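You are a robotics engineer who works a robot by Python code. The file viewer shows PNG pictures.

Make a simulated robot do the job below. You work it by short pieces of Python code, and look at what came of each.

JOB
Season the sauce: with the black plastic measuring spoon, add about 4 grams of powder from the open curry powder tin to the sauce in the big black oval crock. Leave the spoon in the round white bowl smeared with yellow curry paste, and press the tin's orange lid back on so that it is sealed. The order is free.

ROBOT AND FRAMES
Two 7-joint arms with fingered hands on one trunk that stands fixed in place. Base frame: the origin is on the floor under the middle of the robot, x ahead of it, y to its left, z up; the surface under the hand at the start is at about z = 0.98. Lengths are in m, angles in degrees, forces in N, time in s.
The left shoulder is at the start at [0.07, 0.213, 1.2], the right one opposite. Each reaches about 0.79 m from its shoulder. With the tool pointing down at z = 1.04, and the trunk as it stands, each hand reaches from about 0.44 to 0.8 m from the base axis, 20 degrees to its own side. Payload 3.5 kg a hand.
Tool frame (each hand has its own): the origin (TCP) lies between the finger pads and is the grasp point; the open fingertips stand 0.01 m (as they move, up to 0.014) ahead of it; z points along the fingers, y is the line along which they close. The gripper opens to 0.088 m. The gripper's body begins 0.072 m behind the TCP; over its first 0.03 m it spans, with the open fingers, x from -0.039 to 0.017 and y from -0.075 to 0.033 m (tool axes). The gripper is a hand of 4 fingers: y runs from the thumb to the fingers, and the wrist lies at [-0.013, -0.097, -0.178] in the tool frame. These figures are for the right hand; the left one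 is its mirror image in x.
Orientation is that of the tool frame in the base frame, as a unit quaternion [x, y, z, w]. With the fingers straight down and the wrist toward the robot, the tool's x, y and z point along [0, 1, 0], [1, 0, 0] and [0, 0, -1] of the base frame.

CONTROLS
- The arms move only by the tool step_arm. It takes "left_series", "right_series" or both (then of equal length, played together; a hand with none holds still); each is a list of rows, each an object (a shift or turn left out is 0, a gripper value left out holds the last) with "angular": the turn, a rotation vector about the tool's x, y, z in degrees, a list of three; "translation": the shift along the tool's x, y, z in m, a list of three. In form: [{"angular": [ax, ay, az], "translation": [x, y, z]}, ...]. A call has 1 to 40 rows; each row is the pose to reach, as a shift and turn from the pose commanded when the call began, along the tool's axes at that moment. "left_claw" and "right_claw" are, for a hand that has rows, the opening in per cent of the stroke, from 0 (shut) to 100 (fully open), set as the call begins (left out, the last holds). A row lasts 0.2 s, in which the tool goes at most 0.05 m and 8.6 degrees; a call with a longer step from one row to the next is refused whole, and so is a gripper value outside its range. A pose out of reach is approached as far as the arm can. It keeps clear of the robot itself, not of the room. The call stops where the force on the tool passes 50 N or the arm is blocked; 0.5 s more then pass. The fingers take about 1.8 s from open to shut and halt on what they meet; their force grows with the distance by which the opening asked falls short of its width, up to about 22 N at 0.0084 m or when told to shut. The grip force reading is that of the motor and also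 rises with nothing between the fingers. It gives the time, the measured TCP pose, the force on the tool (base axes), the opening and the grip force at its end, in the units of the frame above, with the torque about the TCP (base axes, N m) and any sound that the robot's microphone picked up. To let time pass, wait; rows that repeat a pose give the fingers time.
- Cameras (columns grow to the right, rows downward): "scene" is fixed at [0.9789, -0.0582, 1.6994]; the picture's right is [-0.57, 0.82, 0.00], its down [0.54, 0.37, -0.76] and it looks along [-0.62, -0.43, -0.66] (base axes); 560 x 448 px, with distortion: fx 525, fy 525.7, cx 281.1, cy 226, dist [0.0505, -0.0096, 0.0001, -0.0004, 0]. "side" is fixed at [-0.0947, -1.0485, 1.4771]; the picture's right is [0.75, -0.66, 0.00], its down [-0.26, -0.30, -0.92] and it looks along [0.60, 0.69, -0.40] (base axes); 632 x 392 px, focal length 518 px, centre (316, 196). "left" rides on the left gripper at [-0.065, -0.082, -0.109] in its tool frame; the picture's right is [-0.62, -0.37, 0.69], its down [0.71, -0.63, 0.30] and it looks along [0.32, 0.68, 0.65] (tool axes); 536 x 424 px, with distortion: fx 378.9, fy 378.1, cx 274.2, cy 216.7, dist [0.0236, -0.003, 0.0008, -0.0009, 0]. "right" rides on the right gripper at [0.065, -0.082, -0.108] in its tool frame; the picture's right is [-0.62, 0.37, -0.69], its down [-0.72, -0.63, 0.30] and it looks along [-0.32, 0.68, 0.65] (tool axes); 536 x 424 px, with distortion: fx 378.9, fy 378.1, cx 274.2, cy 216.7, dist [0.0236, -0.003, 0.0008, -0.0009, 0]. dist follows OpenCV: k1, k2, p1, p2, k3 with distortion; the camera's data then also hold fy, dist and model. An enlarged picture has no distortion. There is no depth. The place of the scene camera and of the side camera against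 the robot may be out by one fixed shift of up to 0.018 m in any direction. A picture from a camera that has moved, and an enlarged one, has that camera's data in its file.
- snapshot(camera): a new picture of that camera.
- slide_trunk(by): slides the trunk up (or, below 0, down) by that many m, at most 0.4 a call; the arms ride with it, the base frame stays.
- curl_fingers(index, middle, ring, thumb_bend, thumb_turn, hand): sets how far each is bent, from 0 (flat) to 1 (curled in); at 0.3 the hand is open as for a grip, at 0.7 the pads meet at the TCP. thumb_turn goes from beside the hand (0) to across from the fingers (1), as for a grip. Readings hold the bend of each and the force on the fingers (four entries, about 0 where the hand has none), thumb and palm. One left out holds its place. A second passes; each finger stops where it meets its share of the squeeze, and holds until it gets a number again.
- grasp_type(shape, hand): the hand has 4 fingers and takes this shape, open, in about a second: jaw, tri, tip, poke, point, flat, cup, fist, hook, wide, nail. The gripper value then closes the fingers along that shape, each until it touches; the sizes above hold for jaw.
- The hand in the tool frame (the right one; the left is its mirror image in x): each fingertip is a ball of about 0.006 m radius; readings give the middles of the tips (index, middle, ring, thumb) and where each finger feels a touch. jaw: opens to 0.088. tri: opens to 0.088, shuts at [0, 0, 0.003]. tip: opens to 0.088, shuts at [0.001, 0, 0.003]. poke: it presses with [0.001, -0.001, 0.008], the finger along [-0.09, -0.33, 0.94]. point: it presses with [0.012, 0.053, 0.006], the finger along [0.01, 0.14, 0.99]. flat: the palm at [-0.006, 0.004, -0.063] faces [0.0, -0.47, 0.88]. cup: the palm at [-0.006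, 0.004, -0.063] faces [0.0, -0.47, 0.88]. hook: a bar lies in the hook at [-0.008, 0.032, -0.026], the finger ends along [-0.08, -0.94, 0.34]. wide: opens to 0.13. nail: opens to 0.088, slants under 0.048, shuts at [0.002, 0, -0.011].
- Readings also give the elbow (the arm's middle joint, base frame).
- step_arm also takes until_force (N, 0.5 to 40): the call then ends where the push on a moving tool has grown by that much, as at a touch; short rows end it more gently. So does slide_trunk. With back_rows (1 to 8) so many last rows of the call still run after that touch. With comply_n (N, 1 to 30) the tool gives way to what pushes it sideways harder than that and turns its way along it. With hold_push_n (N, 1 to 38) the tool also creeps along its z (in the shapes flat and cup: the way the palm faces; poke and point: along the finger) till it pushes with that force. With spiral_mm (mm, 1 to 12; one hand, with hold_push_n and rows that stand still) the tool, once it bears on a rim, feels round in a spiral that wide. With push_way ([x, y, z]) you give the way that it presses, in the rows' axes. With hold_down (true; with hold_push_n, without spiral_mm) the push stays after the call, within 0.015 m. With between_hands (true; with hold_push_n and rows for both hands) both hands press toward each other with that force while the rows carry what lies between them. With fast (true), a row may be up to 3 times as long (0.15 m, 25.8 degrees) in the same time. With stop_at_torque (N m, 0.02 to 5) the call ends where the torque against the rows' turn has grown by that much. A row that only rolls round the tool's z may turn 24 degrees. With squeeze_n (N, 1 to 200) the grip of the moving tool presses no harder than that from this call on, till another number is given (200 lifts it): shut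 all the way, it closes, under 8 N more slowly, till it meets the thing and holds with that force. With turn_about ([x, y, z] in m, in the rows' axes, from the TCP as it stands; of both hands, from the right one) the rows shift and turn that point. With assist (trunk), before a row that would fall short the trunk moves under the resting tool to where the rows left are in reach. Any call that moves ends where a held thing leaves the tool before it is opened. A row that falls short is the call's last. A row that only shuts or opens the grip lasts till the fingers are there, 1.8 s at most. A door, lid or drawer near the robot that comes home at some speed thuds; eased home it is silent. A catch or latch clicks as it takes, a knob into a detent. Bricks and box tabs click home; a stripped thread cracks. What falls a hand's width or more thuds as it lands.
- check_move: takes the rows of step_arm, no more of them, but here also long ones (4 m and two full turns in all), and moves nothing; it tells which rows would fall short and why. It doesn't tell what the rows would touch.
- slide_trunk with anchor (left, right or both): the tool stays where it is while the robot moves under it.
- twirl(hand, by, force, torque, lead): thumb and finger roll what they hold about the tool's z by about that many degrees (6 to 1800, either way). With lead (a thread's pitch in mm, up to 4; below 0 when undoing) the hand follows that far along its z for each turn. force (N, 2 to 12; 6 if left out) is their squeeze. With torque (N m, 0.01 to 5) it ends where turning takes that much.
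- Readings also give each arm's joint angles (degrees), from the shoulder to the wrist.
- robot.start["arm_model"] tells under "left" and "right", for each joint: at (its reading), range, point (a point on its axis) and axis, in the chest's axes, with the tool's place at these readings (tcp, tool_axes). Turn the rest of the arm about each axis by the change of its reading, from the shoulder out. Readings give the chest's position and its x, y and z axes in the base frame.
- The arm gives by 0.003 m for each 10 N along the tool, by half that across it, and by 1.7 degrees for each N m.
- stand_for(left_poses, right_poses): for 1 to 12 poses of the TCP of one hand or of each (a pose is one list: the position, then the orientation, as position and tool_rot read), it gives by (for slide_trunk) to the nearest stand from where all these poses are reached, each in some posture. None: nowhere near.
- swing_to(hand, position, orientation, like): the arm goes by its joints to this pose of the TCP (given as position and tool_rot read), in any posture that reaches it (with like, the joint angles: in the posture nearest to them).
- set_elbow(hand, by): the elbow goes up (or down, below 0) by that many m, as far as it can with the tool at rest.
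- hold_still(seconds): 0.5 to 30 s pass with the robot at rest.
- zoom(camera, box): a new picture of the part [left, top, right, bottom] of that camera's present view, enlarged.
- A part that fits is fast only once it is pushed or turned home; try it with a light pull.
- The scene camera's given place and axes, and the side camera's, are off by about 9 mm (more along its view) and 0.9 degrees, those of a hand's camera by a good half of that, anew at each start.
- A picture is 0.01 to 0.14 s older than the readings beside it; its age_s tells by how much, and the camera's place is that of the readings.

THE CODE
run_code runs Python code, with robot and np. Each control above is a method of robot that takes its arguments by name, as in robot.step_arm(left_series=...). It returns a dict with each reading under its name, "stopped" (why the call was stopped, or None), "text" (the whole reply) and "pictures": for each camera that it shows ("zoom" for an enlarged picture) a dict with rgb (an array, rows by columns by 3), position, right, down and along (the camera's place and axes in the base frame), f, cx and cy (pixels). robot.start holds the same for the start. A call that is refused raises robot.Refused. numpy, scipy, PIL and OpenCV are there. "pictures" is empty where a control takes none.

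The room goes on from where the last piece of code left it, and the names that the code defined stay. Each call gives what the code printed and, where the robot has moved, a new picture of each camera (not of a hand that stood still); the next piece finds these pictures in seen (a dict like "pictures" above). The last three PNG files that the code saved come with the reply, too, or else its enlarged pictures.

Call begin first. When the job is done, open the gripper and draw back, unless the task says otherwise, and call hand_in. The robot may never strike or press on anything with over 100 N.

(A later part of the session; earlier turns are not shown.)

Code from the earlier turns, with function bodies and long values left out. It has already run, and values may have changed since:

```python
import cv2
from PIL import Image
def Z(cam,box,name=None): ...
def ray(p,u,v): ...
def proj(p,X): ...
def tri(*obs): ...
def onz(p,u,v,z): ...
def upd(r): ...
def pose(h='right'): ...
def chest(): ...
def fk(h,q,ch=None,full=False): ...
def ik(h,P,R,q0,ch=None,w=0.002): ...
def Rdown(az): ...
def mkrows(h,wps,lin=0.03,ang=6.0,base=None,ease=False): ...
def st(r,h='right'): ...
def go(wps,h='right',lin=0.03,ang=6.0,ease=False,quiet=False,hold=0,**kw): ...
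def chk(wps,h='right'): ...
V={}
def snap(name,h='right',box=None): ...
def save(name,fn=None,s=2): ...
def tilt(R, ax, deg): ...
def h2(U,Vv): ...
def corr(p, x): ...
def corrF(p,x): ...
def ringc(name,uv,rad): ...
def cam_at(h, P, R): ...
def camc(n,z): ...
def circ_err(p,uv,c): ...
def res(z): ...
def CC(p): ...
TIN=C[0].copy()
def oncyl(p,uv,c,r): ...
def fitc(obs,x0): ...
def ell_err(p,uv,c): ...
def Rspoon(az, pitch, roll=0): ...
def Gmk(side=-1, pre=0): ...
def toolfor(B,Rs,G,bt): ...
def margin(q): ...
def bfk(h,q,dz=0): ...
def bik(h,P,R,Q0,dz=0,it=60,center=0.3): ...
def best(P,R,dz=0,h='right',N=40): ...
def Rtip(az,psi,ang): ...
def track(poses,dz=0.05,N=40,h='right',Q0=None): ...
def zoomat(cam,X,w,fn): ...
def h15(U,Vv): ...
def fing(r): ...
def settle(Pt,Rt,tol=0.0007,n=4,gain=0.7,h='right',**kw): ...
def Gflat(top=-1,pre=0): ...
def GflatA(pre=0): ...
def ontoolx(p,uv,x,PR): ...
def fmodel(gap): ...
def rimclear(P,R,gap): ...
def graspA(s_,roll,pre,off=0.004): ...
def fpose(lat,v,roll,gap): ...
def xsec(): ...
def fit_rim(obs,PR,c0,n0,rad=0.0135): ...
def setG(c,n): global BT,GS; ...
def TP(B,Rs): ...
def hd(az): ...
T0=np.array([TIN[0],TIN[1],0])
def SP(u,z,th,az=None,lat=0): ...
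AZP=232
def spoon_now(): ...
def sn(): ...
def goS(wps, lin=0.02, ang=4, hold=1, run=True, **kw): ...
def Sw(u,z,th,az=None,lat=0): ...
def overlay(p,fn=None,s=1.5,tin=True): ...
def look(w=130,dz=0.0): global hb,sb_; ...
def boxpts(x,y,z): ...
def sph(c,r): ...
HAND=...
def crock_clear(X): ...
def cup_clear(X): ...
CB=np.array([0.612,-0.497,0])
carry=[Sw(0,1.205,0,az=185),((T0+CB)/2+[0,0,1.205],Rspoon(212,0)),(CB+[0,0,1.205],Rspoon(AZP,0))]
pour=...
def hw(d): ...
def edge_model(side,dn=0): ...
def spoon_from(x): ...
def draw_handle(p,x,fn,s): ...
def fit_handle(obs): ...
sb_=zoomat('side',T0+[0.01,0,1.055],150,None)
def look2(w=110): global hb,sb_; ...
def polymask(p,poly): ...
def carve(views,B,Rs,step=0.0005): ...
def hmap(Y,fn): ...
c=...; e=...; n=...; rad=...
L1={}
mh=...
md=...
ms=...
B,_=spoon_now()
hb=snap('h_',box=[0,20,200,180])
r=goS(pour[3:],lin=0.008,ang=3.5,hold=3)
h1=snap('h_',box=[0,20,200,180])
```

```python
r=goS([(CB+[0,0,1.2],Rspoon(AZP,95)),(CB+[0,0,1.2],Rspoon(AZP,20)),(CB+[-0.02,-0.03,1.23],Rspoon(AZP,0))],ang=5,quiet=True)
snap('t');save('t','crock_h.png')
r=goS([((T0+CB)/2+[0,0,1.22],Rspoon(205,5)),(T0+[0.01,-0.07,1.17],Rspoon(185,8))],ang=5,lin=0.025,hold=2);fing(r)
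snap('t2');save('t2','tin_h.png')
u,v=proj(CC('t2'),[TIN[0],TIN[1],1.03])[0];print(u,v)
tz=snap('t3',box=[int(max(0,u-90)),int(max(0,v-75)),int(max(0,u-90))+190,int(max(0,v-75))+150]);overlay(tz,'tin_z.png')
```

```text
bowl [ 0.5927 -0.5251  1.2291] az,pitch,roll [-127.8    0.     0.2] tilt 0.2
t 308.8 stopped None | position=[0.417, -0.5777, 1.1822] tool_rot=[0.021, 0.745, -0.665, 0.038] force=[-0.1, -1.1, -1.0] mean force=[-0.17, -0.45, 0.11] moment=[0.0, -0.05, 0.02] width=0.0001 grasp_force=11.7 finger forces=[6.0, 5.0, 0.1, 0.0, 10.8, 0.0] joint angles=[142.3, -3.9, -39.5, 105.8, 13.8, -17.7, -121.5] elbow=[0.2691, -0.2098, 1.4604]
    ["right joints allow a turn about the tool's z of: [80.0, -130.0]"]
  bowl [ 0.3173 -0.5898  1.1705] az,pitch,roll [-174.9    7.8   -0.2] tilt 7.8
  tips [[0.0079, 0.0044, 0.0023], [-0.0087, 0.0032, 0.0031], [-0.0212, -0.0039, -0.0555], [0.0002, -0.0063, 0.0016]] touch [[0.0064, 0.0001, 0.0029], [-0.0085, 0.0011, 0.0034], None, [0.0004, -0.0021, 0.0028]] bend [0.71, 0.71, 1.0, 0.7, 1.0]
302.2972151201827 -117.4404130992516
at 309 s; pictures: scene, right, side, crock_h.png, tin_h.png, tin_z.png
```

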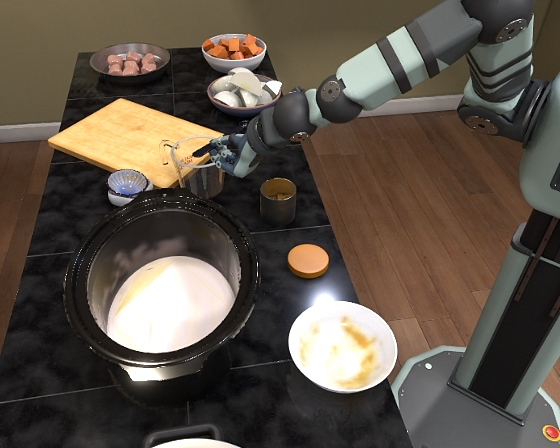

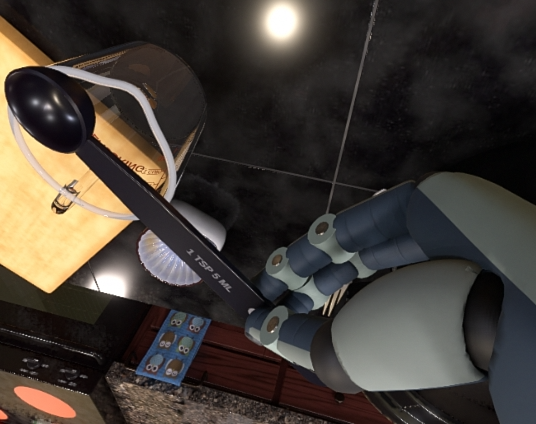

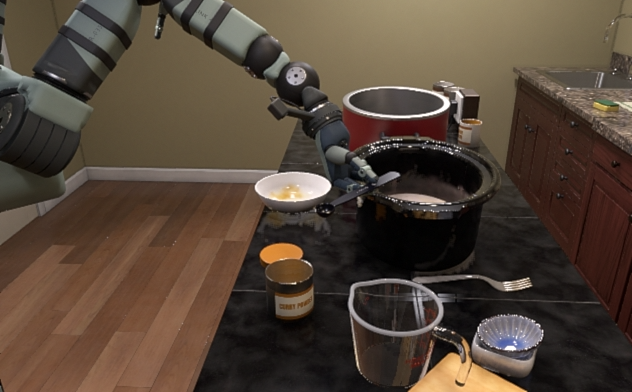

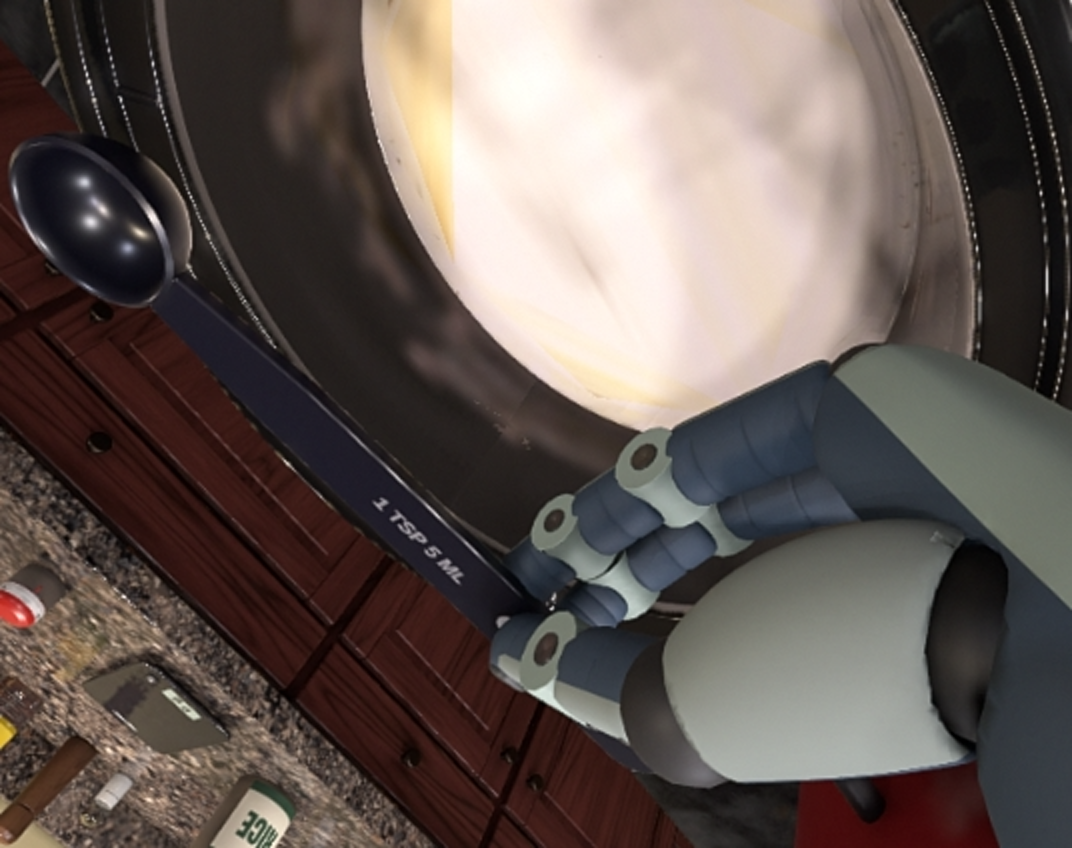

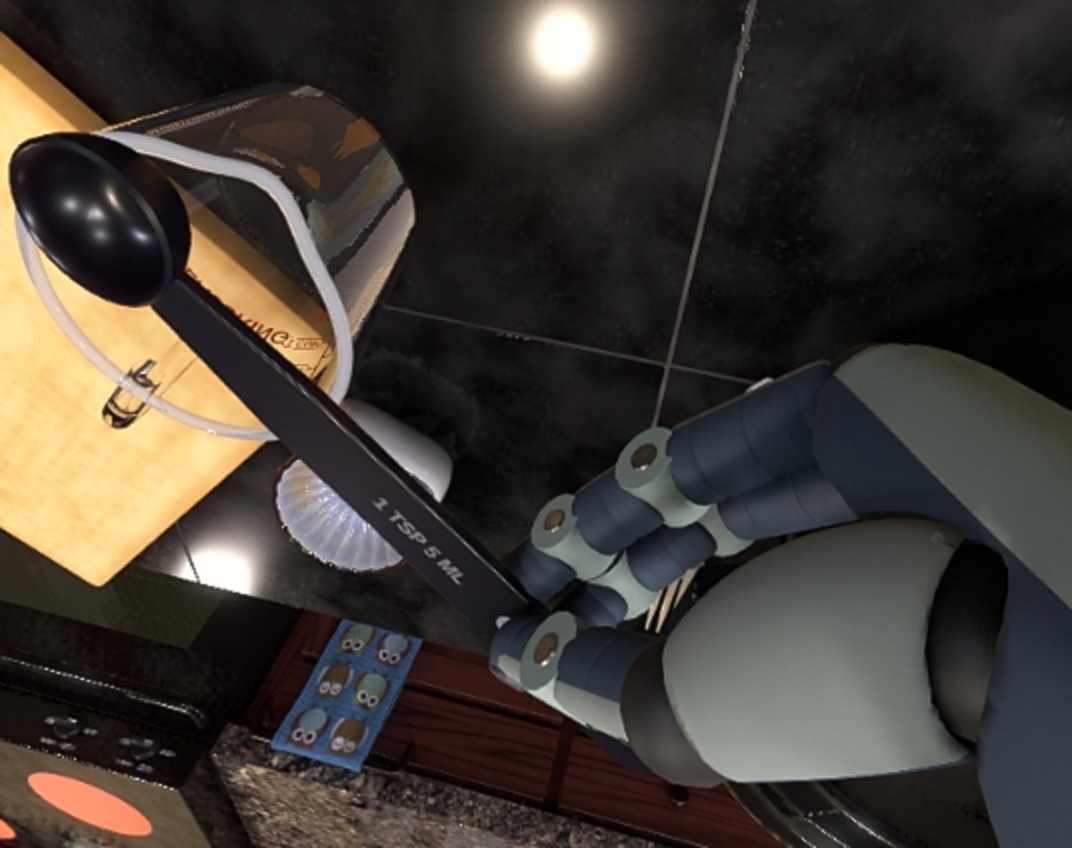

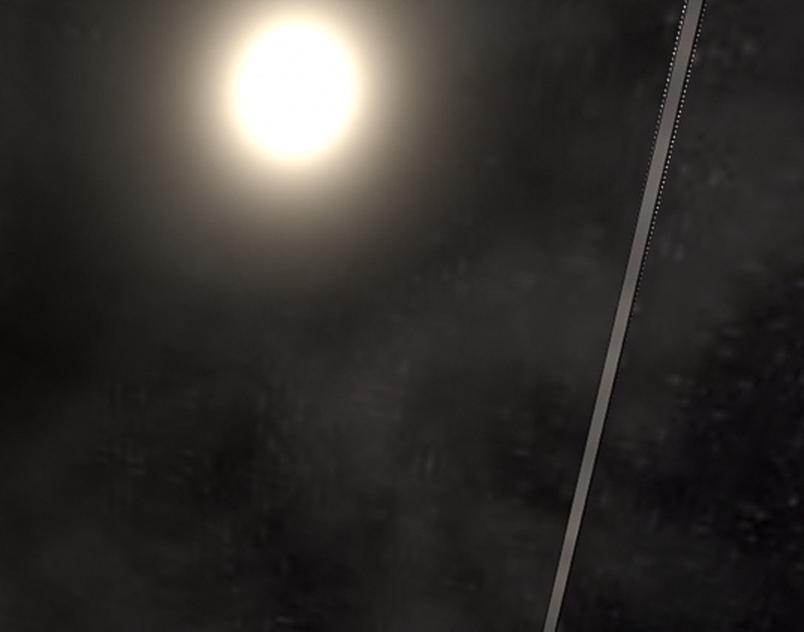

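```python
w=(T0+[-0.03,-0.005,1.135],Rspoon(175,5,-22))
P_,R_=TP(*w);q=cam_at('right',P_,R_);print(q['position'],proj(q,[TIN[0],TIN[1],1.01]),crock_clear(P_+R_.apply(HAND)))
w2=(T0+[-0.03,-0.005,1.135],Rspoon(175,5,22))
P_,R_=TP(*w2);q=cam_at('right',P_,R_);print(q['position'],proj(q,[TIN[0],TIN[1],1.01]),crock_clear(P_+R_.apply(HAND)))
```

```text
[ 0.3199 -0.4627  1.2641] [[199.4288  91.6747]] 0.0523395023082348
[ 0.3327 -0.3937  1.1864] [[306.7908 -28.2408]] 0.05016364648280849
at 309 s; pictures: none, as the robot has not moved
```

```python
r=goS([(T0+[-0.01,-0.03,1.17],Rspoon(180,5,-10)),w],ang=5,lin=0.02,hold=2);fing(r)
snap('t2');u,v=proj(CC('t2'),[TIN[0],TIN[1],1.025])[0];print(u,v)
tz=snap('t3',box=[int(max(0,u-105)),int(max(0,v-83)),int(max(0,u-105))+210,int(max(0,v-83))+166])
im=overlay(tz,None,s=2)
for uu in(-0.02,0,0.02):
    for ll in(-0.02,0,0.02):
        a_,b_=proj(CC(tz),T0+uu*hd(160)+ll*hd(250)+[0,0,1.004])[0]*2
        cv2.circle(im,(int(a_),int(b_)),2,(255,255,255),-1);cv2.putText(im,f'{uu*1000:.0f},{ll*1000:.0f}',(int(a_)+4,int(b_)),0,0.4,(255,255,255),1)
Image.fromarray(im).save('tin_z.png')
```

```text
t 310.5 stopped None | position=[0.3807, -0.5228, 1.1428] tool_rot=[0.061, 0.854, -0.516, -0.029] force=[0.2, -0.4, -0.2] mean force=[-0.16, 0.48, -0.6] moment=[0.01, 0.01, 0.01] width=0.0001 grasp_force=12.0 finger forces=[6.0, 5.0, 0.1, 0.1, 11.2, 0.0] joint angles=[149.8, 1.4, -35.9, 107.4, 8.0, -35.3, -118.3] elbow=[0.2365, -0.2356, 1.4822]
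    ["right joints allow a turn about the tool's z of: [90.0, -100.0]"]
  bowl [ 0.2801 -0.5176  1.1348] az,pitch,roll [175.    5.  -21.8] tilt 22.3
  tips [[0.0079, 0.0044, 0.0023], [-0.0087, 0.0032, 0.0031], [-0.0212, -0.0039, -0.0555], [0.0002, -0.0063, 0.0016]] touch [[0.0068, 0.0001, 0.0028], [-0.008, 0.0009, 0.0036], None, [0.0003, -0.002, 0.0031]] bend [0.71, 0.71, 1.0, 0.7, 1.0]
194.8248184764379 111.1781577054001
at 311 s; pictures: scene, right, side, tin_z.png
```

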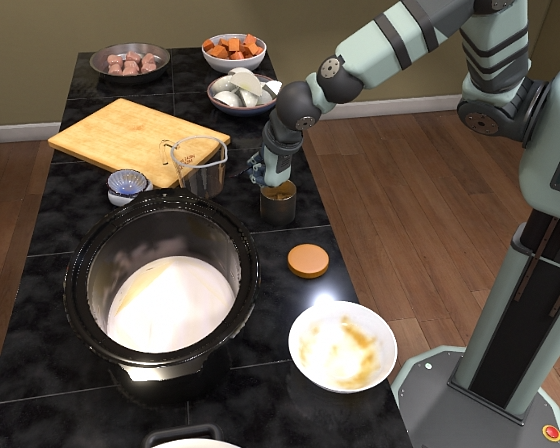

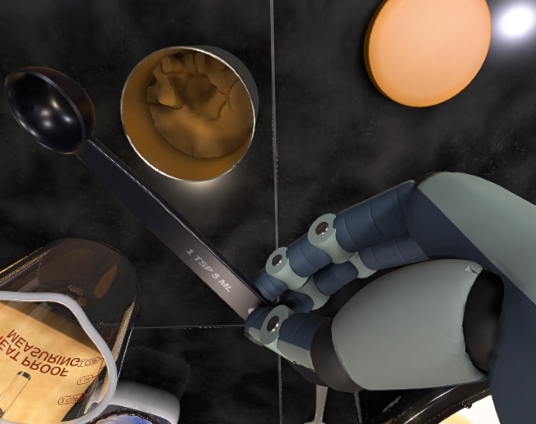

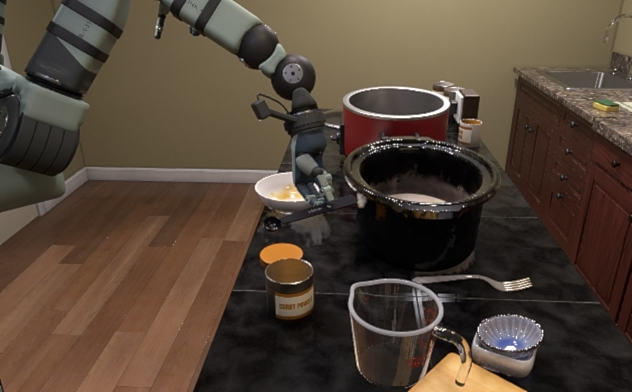

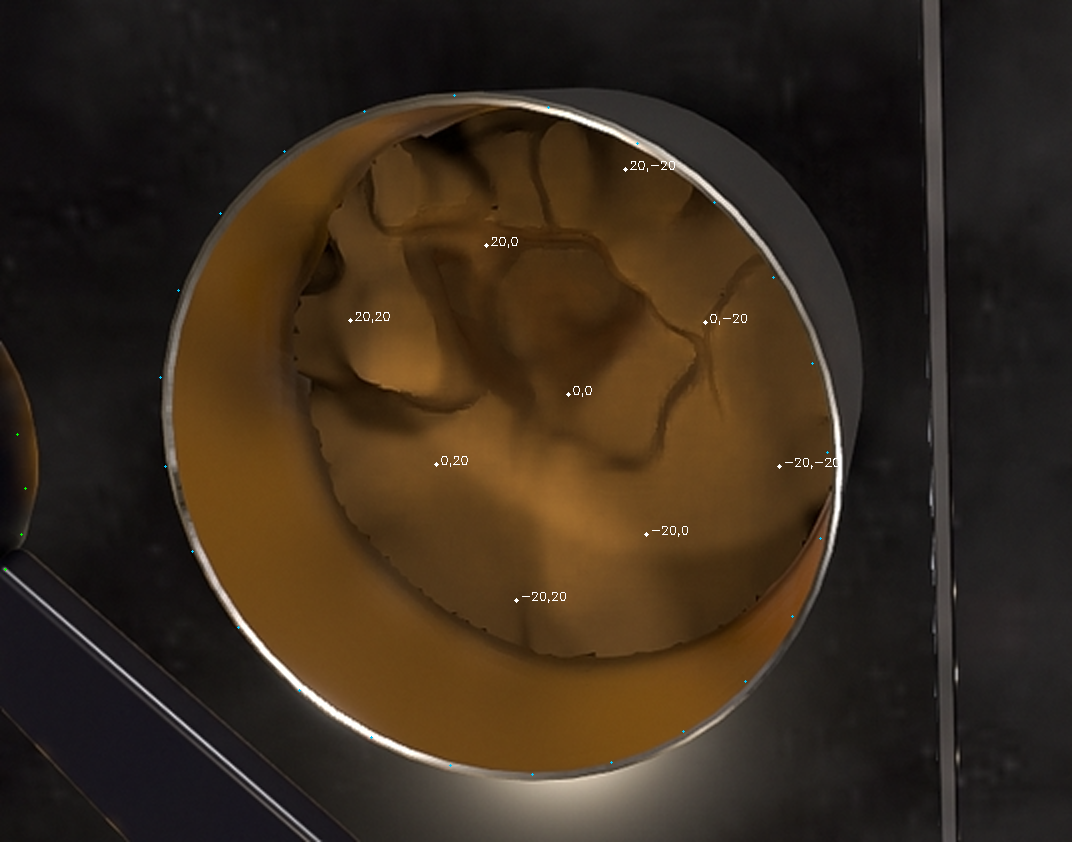

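```python
path2=[(-0.004,1.04,68,158,0.008),(-0.007,1.0,72,158,0.010),(0.006,0.9985,62,160,0.010),(0.0175,0.999,53,162,0.009),(0.018,1.012,44,164,0.006),(0.017,1.03,30,168,0.003),(0.014,1.06,18,174,0),(0.002,1.085,0,180,0)]
r=goS([(T0+[-0.005,0,1.12],Rspoon(165,30,0)),Sw(0.0,1.07,60,158,0.005)],ang=4,lin=0.015,hold=2);fing(r)
chk([TP(*Sw(*w)) for w in path2])
look()
```

```text
t 314.7 stopped None | position=[0.3548, -0.5379, 1.1569] tool_rot=[-0.462, -0.589, 0.627, -0.217] force=[0.3, 0.8, -0.5] mean force=[-0.01, -0.1, 0.28] moment=[0.0, -0.02, -0.02] width=0.0001 grasp_force=12.1 finger forces=[5.7, 5.2, 0.0, 0.1, 10.9, 0.0] joint angles=[143.5, -9.2, -29.7, 129.7, 31.7, 14.5, -51.8] elbow=[0.2657, -0.1819, 1.4626]
    ["right joints allow a turn about the tool's z of: [250.0, -200.0]"]
  bowl [ 0.3049 -0.5208  1.0707] az,pitch,roll [157.7  59.7  -0.5] tilt 59.7
  tips [[0.0079, 0.0044, 0.0023], [-0.0087, 0.0032, 0.0031], [-0.0212, -0.0039, -0.0555], [0.0002, -0.0063, 0.0016]] touch [[0.0074, 0.0008, 0.0034], [-0.0078, 0.0013, 0.0031], None, [-0.0004, -0.0016, 0.0026]] bend [0.71, 0.71, 1.0, 0.7, 1.0]
every row is in reach
right fingertips at the last pose, as now bent (base frame): [[0.401, -0.515, 1.08], [0.416, -0.517, 1.079], [0.434, -0.461, 1.092], [0.408, -0.516, 1.089]]
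at 315 s; pictures: scene, right, side, hand.png, side.png
```

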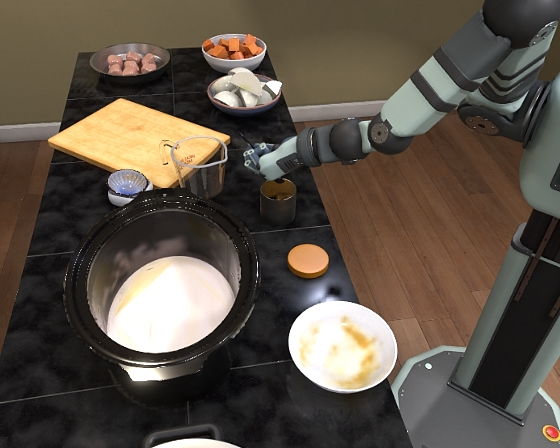

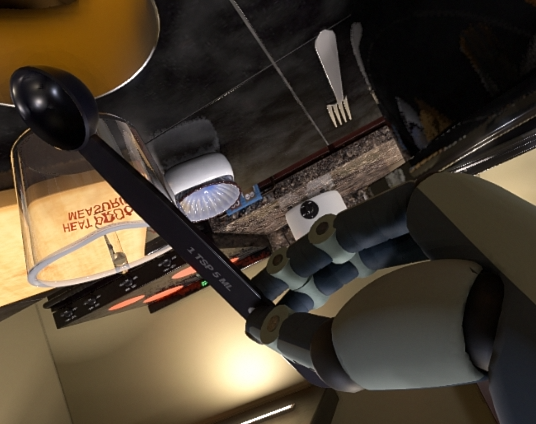

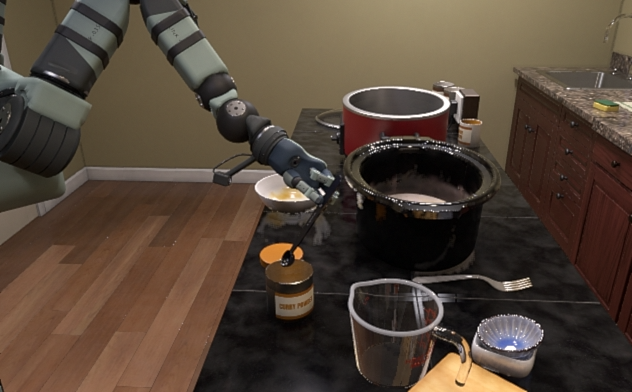

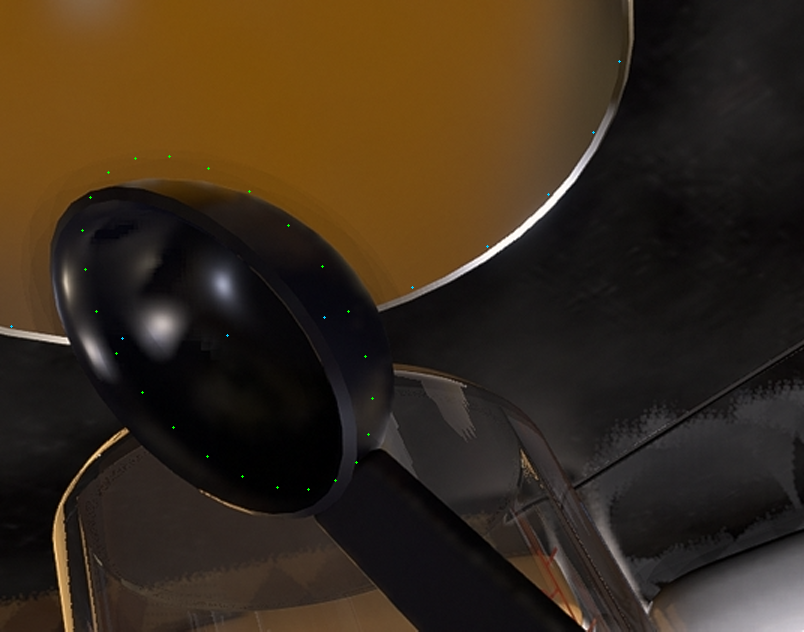

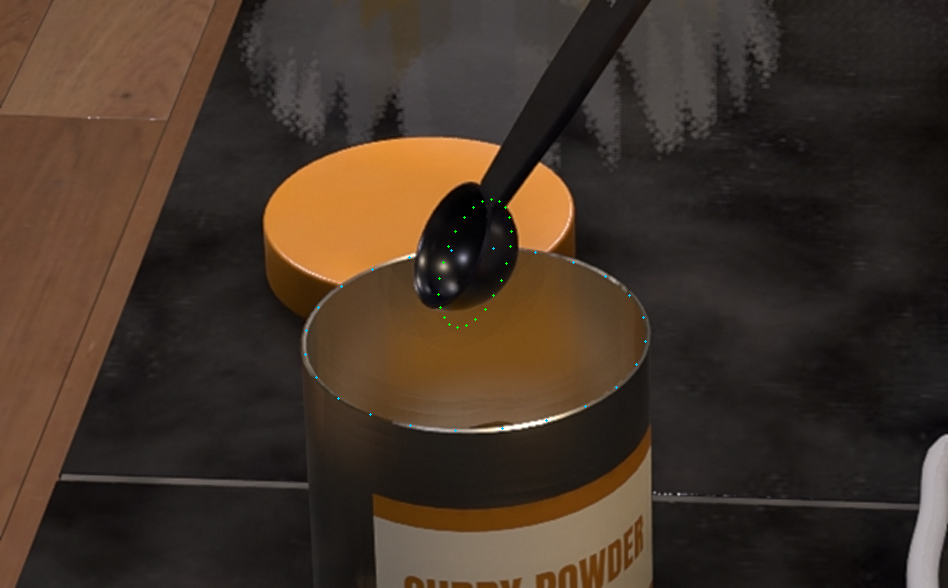

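```python
c,n,rad,e=fit_rim([(CC(hb),[h15(*x) for x in[(51,265),(70,207),(120,185),(200,207),(290,285),(345,385),(355,460),(290,516),(210,493),(130,430),(75,350)]],1),(CC(sb_),[h15(*x) for x in[(414,280),(422,238),(450,195),(474,182),(488,210),(475,270),(438,309)]],.8)],pose(),BT+[0,-0.005,0],GS.apply([0,0,1]))
print(c,n,rad,e.round(1),'old',BT);setG(c+[0,-0.001,0],n);sn()
r=goS([Sw(*path2[0])],lin=0.01,ang=3,hold=1)
r=goS([Sw(*path2[1])],lin=0.004,ang=2,hold=1,until_force=2.5);fing(r)
if r['stopped'] is None:
    r=goS([Sw(*path2[2]),Sw(*path2[3])],lin=0.003,ang=2,hold=1,until_force=2.5);fing(r)
snap('s');draw_handle(V['s'],np.zeros(3),'hand.png',2)
sb_=zoomat('side',T0+[0.01,0,1.055],150,None);draw_handle(sb_,np.zeros(3),'side.png',1.5)
```

```text
[ 0.099  -0.0031  0.008 ] [ 0.0112 -0.9962 -0.0858] 0.013226655089630742 [ 0.1  0.2  0.2  0.   0.  -0.  -0.4 -0.1  0.1  0.1  0.1 -0.6 -0.2  0.3  0.2  0.6  0.2 -0.6 -0.3] old [0.1005 0.002  0.0105]
  bowl [ 0.3014 -0.5176  1.0755] az,pitch,roll [155.9  56.   -3. ] tilt 56.1
t 316.1 stopped None | position=[0.3462, -0.5371, 1.1311] tool_rot=[-0.51, -0.528, 0.614, -0.29] force=[-0.1, 0.3, -0.4] moment=[-0.01, 0.01, 0.01] width=0.0001 grasp_force=11.6 finger forces=[5.7, 5.2, 0.0, 0.0, 10.9, 0.0] joint angles=[130.3, -11.6, -28.4, 133.2, 42.6, 25.2, -24.7] elbow=[0.3084, -0.1674, 1.409]
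    ["right joints allow a turn about the tool's z of: [230.0, -210.0]"]
  bowl [ 0.3091 -0.5254  1.0396] az,pitch,roll [157.9  68.2   0.2] tilt 68.2
t 318.8 stopped None | position=[0.3432, -0.5365, 1.0938] tool_rot=[-0.526, -0.513, 0.603, -0.311] force=[-0.1, 0.7, 1.1] moment=[-0.02, 0.02, 0.03] width=0.0001 grasp_force=11.8 finger forces=[4.6, 5.7, 0.0, 0.0, 10.7, 0.0] joint angles=[120.5, -9.3, -24.6, 132.1, 52.4, 27.9, -9.7] elbow=[0.3362, -0.1788, 1.3648]
    ["right joints allow a turn about the tool's z of: [220.0, -220.0]"]
  bowl [ 0.3119 -0.5266  1.    ] az,pitch,roll [157.   71.9  -0.8] tilt 71.9
  tips [[0.0079, 0.0044, 0.0023], [-0.0087, 0.005, 0.0026], [-0.0212, -0.0039, -0.0555], [-0.0009, -0.0058, 0.002]] touch [[0.007, 0.0006, 0.0032], [-0.0094, 0.0006, 0.003], None, [0.0003, -0.0017, 0.0032]] bend [0.71, 0.7, 1.0, 0.7, 1.0]
t 321.6 stopped None | position=[0.3483, -0.5346, 1.0789] tool_rot=[-0.422, -0.606, 0.636, -0.224] force=[-0.1, 0.8, 0.0] moment=[0.02, -0.02, 0.02] width=0.0001 grasp_force=12.1 finger forces=[5.6, 5.3, 0.0, 0.0, 10.8, 0.0] joint angles=[128.0, -5.0, -24.7, 130.2, 39.3, 25.6, -41.0] elbow=[0.3171, -0.2009, 1.4007]
    ["right joints allow a turn about the tool's z of: [240.0, -210.0]"]
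  bowl [ 0.2891 -0.5191  1.0005] az,pitch,roll [162.4  53.2   0.2] tilt 53.2
  tips [[0.0079, 0.0044, 0.0023], [-0.0062, 0.0047, 0.0027], [-0.0212, -0.0039, -0.0555], [0.0002, -0.0059, 0.002]] touch [[0.0067, 0.001, 0.0026], [-0.0068, 0.0005, 0.0033], None, [0.0007, -0.0022, 0.0033]] bend [0.71, 0.7, 1.0, 0.7, 1.0]
at 323 s; pictures: scene, right, side, hand.png, side.png
```

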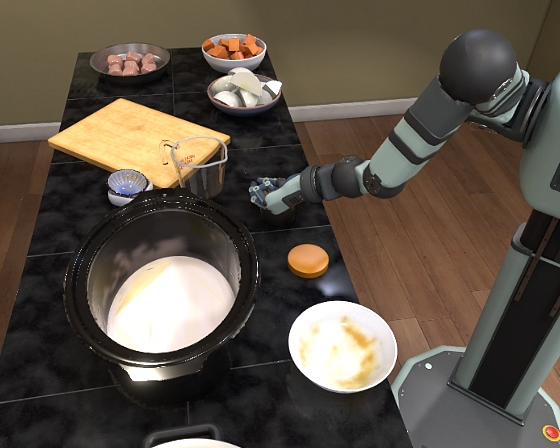

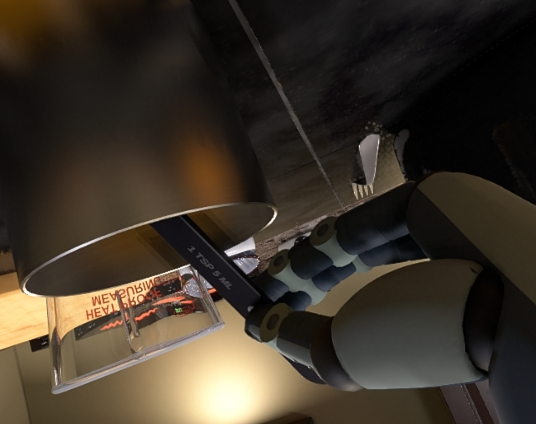

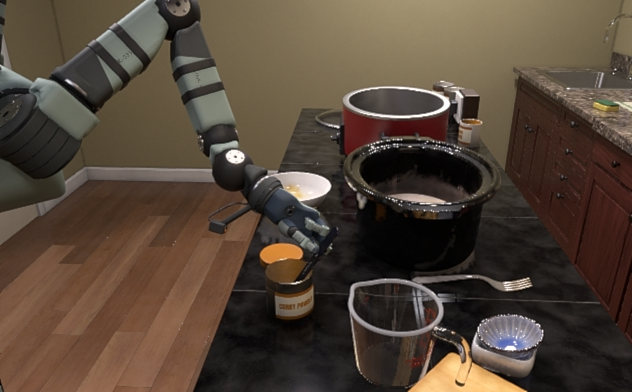

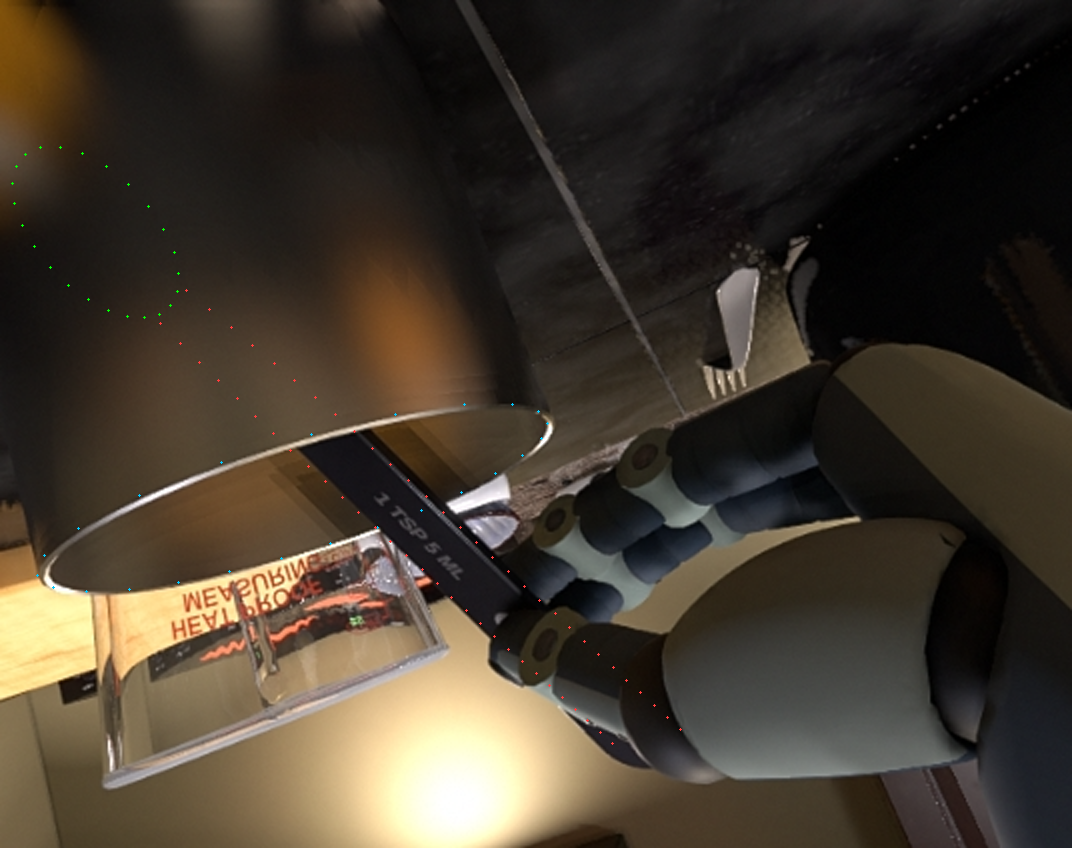

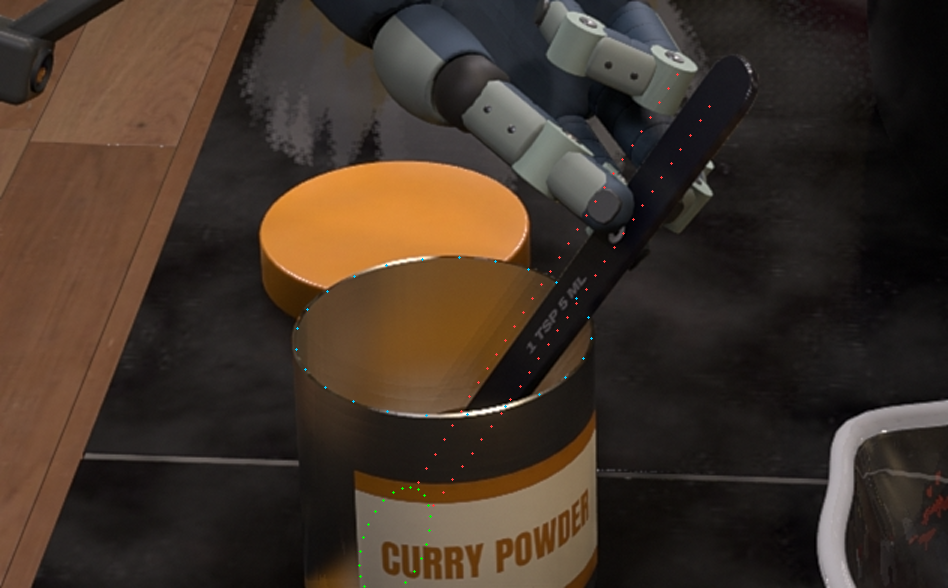

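```python
r=goS([Sw(*w) for w in path2[4:7]],lin=0.004,ang=2.5,hold=0,quiet=True)
r=goS([Sw(0.002,1.085,-3,180)],lin=0.005,ang=2.5,hold=2);fing(r)
def look3():
    global L1
    B,_=spoon_now();L1={}
    L1['h']=snap('h_',box=[0,40,140,160]);overlay(L1['h'],'hand.png',tin=False)
    L1['d']=zoomat('side',B,70,None);overlay(L1['d'],'side.png',tin=False)
    L1['s']=zoomat('scene',B,55,None);overlay(L1['s'],'scene.png',tin=False)
look3()
```

```text
bowl [ 0.2939 -0.5154  1.0584] az,pitch,roll [174.   18.    0.2] tilt 18.0
t 332.7 stopped None | position=[0.4056, -0.5119, 1.0772] tool_rot=[0.006, 0.736, -0.676, -0.033] force=[-0.1, 0.6, -1.3] mean force=[-0.14, 0.41, 0.03] moment=[-0.02, -0.01, 0.0] width=0.0001 grasp_force=11.3 finger forces=[5.6, 4.6, 0.0, 0.0, 10.1, 0.1] joint angles=[129.2, -8.0, -26.6, 109.5, 23.8, -17.2, -107.2] elbow=[0.3108, -0.1847, 1.4073]
    ["right joints allow a turn about the tool's z of: [300.0, -90.0]"]
  bowl [ 0.3065 -0.5149  1.0846] az,pitch,roll [179.9  -3.1   0. ] tilt 3.1
  tips [[0.0067, 0.0046, 0.0043], [-0.0073, 0.0036, 0.0033], [-0.0212, -0.0039, -0.0555], [0.001, -0.006, 0.0024]] touch [[0.0068, 0.0023, 0.003], [-0.0063, 0.0007, 0.0024], None, [-0.0002, -0.0022, 0.0016]] bend [0.7, 0.71, 1.0, 0.69, 1.0]
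at 333 s; pictures: scene, right, side, hand.png, side.png, scene.png
```

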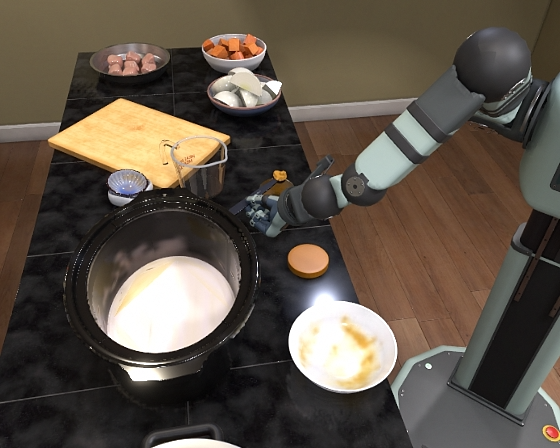

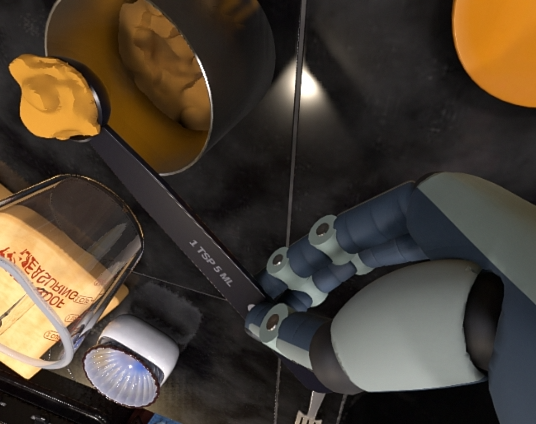

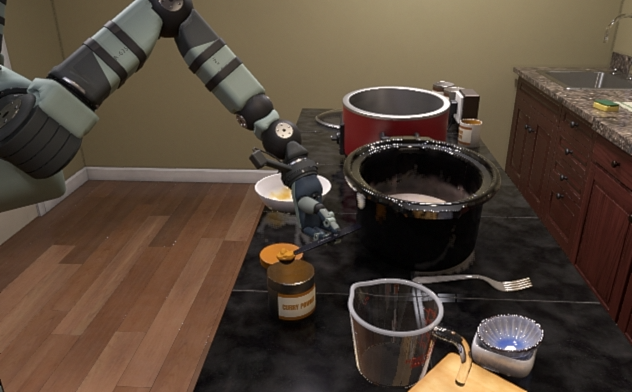

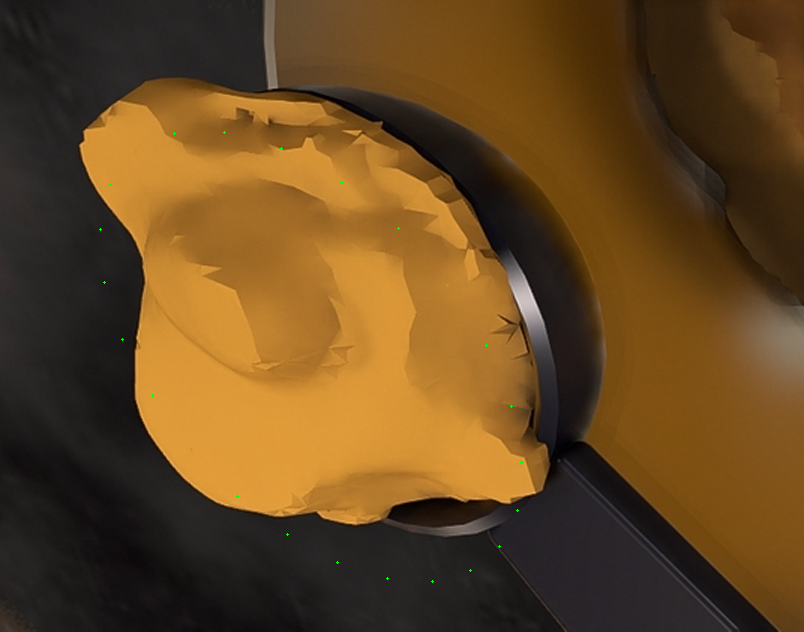

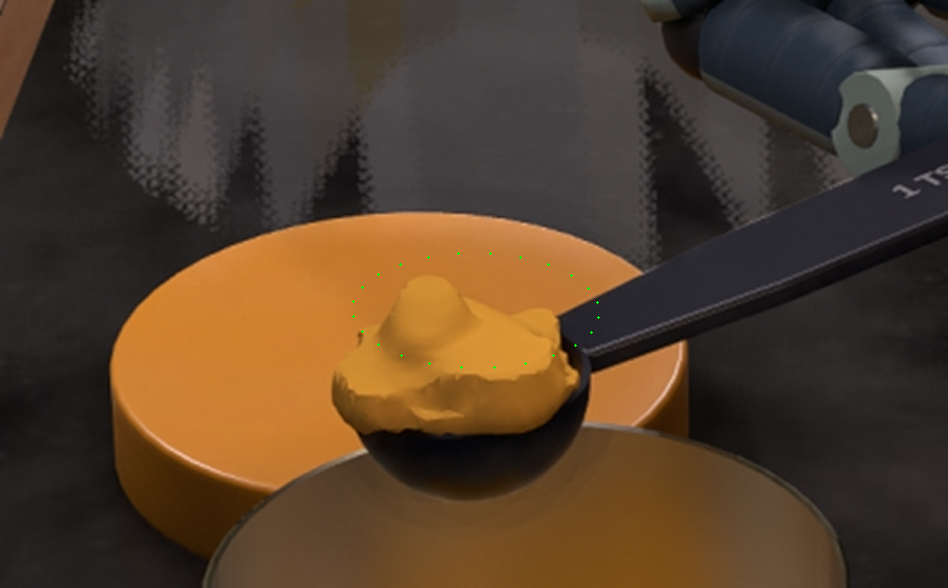

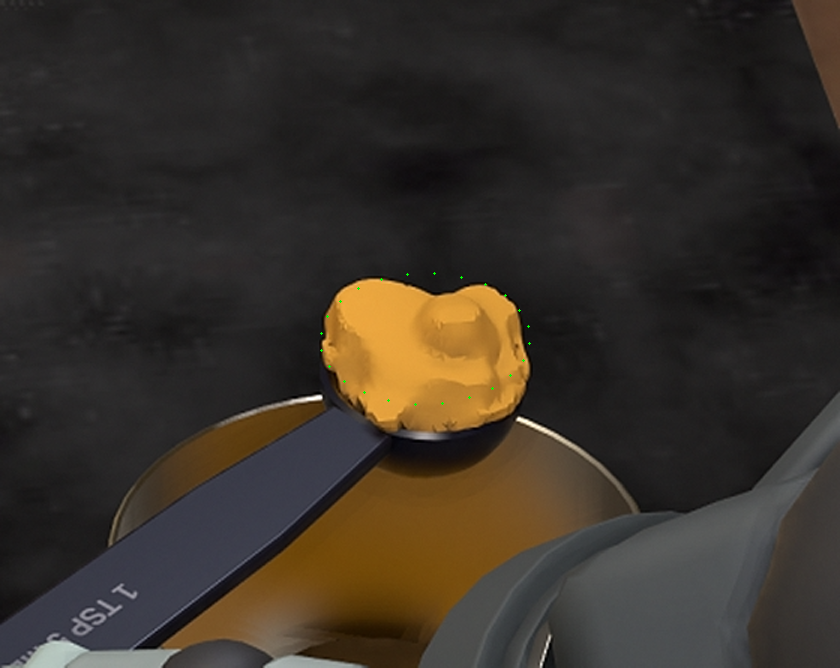

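```python
def tri_center(hc,sc,dc):
    X,e=tri((CC(L1['h']),*h15(*hc)),(CC(L1['s']),*h15(*sc)),(CC(L1['d']),*h15(*dc)));P,R=pose();return R.inv().apply(X-P),e
# sphere outline centres
def circ3(pts):
    p=np.array(pts,float);A=np.c_[2*p,np.ones(len(p))];s=np.linalg.lstsq(A,(p**2).sum(1),rcond=None)[0];return s[:2],np.sqrt(s[2]+s[:2]@s[:2])
dc,dr=circ3([(591,385),(575,440),(530,482),(468,499),(410,485),(362,440)]);sc,sr=circ3([(322,375),(400,470),(425,475),(480,460),(515,420)]);print(dc,dr,sc,sr)
c,n,rad,e=fit_rim([(CC(L1['h']),[h15(*x) for x in[(510,250),(548,335),(558,420),(550,470),(500,525),(450,536),(390,520),(300,93),(400,140)]],1),(CC(L1['d']),[h15(*x) for x in[(591,375),(575,412),(580,350),(520,437),(440,437)]],.6),(CC(L1['s']),[h15(*x) for x in[(430,440),(490,428),(345,408),(323,370)]],.6)],pose(),BT+[0,0.008,0],GS.apply([0,0,1]))
print(c,n,rad,e.round(1),'old',BT);setG(c,n);sn()
for k,fn in(('h','hand.png'),('d','side.png'),('s','scene.png')): overlay(L1[k],fn,tin=False)
mh=polymask(L1['h'],[(81,145),(85,128),(145,82),(190,78),(270,93),(380,122),(455,185),(505,260),(530,340),(540,440),(550,460),(545,490),(500,502),(420,498),(385,518),(355,524),(315,512),(260,515),(190,480),(140,420),(135,370),(144,270),(125,225)])
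md=polymask(L1['d'],[(332,390),(340,365),(360,335),(380,325),(405,285),(430,275),(455,285),(470,298),(510,315),(540,308),(560,320),(563,350),(578,378),(560,410),(520,433),(440,436),(360,432),(340,412)])
ms=polymask(L1['s'],[(322,345),(328,305),(350,283),(380,279),(430,292),(455,293),(480,285),(505,295),(520,315),(530,370),(515,408),(480,426),(430,433),(385,430),(355,405),(330,370)])
B,_=spoon_now();Y=carve([(L1['h'],mh,np.zeros(2)),(L1['d'],md,np.zeros(2)),(L1['s'],ms,np.zeros(2))],B,pose()[1]*GS);hmap(Y,None)
```

```text
[467.9141 375.1911] 124.05337836179604 [425.1023 371.5974] 102.85930133356304
[0.1004 0.0031 0.0109] [ 0.047  -0.9898 -0.1345] 0.013329866185459893 [-0.   0.   0.1 -0.1 -0.2 -0.3 -0.1 -0.   0.4  0.4 -0.2  0.3 -0.3  0.1 -0.4 -0.5  0.3  0.6 -0.2] old [ 0.099  -0.0041  0.008 ]
  bowl [ 0.3047 -0.5171  1.0773] az,pitch,roll [-178.8    1.1    3. ] tilt 3.2
hull mL 7.88 below rim 3.93 above 3.95 max h 0.0128 bowl cap 3.99
[[-14 -14 -14 -14 -14 -14 -14 -14 -14 -14 -14 -14 -14 -14 -14 -14 -14]
 [-14 -14 -14 -14 -14 -14 -14 -14 -14 -14 -14 -14 -14 -14 -14 -14 -14]
 [-14 -14 -14 -14 -14   3   4   5   6   7   7   7 -14 -14 -14 -14 -14]
 [-14 -14 -14 -14   4   4   5   6   7   9   9   8   6 -14 -14 -14 -14]
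 [-14 -14 -14   5   5   6   6   7   8  10  10   8   6   5 -14 -14 -14]
 [-14 -14   5   6   7   7   8   8   9  10  12  10   7   5   4 -14 -14]
 [-14 -14   6   7   8   9   9   9  10  11  12  11   9   6   4 -14 -14]
 [-14 -14   7   8  10  10  10  11  11  12  12  11  10   8   5 -14 -14]
 [-14 -14   8   9  11  10  10  10  10  11  11  10  10   8   7 -14 -14]
 [-14 -14   7   9  11  10   9   9   8   8   9   9   9   8   7 -14 -14]
 [-14 -14   4   8  10   9   8   7   7   7   7   7   7   7   7 -14 -14]
 [-14 -14 -14   2   6   8   8   7   6   5   5   5   5   5   5 -14 -14]
 [-14 -14 -14 -14  -1   2   6   6   5   4   3   3   3   3 -14 -14 -14]
 [-14 -14 -14 -14 -14  -2   0   4   5   4   3   2   2 -14 -14 -14 -14]
 [-14 -14 -14 -14 -14 -14 -14   0   3   3   2 -14 -14 -14 -14 -14 -14]
 [-14 -14 -14 -14 -14 -14 -14 -14 -14 -14 -14 -14 -14 -14 -14 -14 -14]
 [-14 -14 -14 -14 -14 -14 -14 -14 -14 -14 -14 -14 -14 -14 -14 -14 -14]]
at 333 s; pictures: hand.png, side.png, scene.png
```

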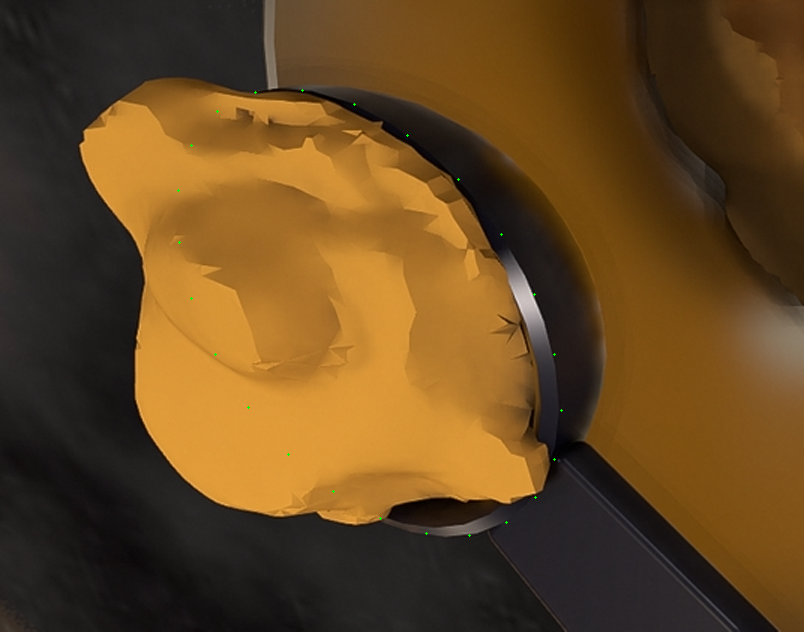

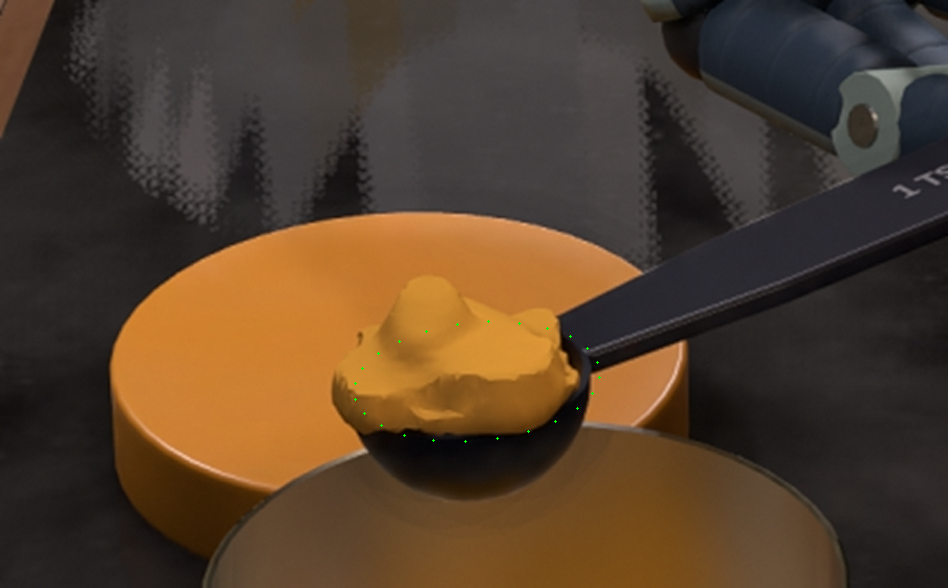

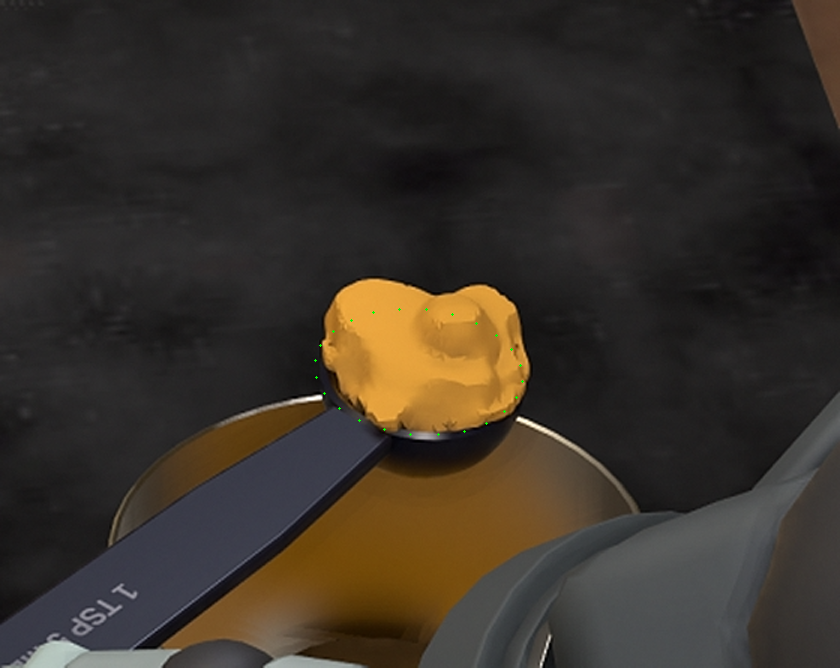

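```python
r=goS([Sw(0.0,1.07,20,172),Sw(0.0,1.05,45,162),Sw(0.0,1.05,68,158)],lin=0.005,ang=3,hold=3);fing(r)
hb=snap('h_',box=[0,20,200,180]);overlay(hb,'hand.png',tin=False)
sb_=zoomat('side',spoon_now()[0],80,None);overlay(sb_,'side.png',tin=False)
```

```text
t 338.2 stopped None | position=[0.3473, -0.5292, 1.1448] tool_rot=[-0.487, -0.569, 0.603, -0.273] force=[0.3, -0.8, -0.9] mean force=[-0.06, -0.15, -0.42] moment=[-0.03, -0.01, 0.01] width=0.0004 grasp_force=12.2 finger forces=[5.8, 4.8, 0.0, 0.0, 10.5, 0.0] joint angles=[140.5, -8.5, -25.9, 135.3, 39.3, 24.9, -37.7] elbow=[0.2756, -0.1822, 1.4478]
    ["right joints allow a turn about the tool's z of: [230.0, -200.0]"]
  bowl [ 0.3092 -0.5176  1.0519] az,pitch,roll [158.4  68.    0. ] tilt 68.0
  tips [[0.007, 0.0055, 0.0027], [-0.0073, 0.0036, 0.0033], [-0.0212, -0.0039, -0.0555], [0.0001, -0.0061, 0.0023]] touch [[0.0071, 0.0007, 0.0037], [-0.007, 0.0009, 0.0021], None, [-0.0008, -0.0013, 0.0024]] bend [0.7, 0.71, 1.0, 0.69, 1.0]
at 338 s; pictures: scene, right, side, hand.png, side.png
```

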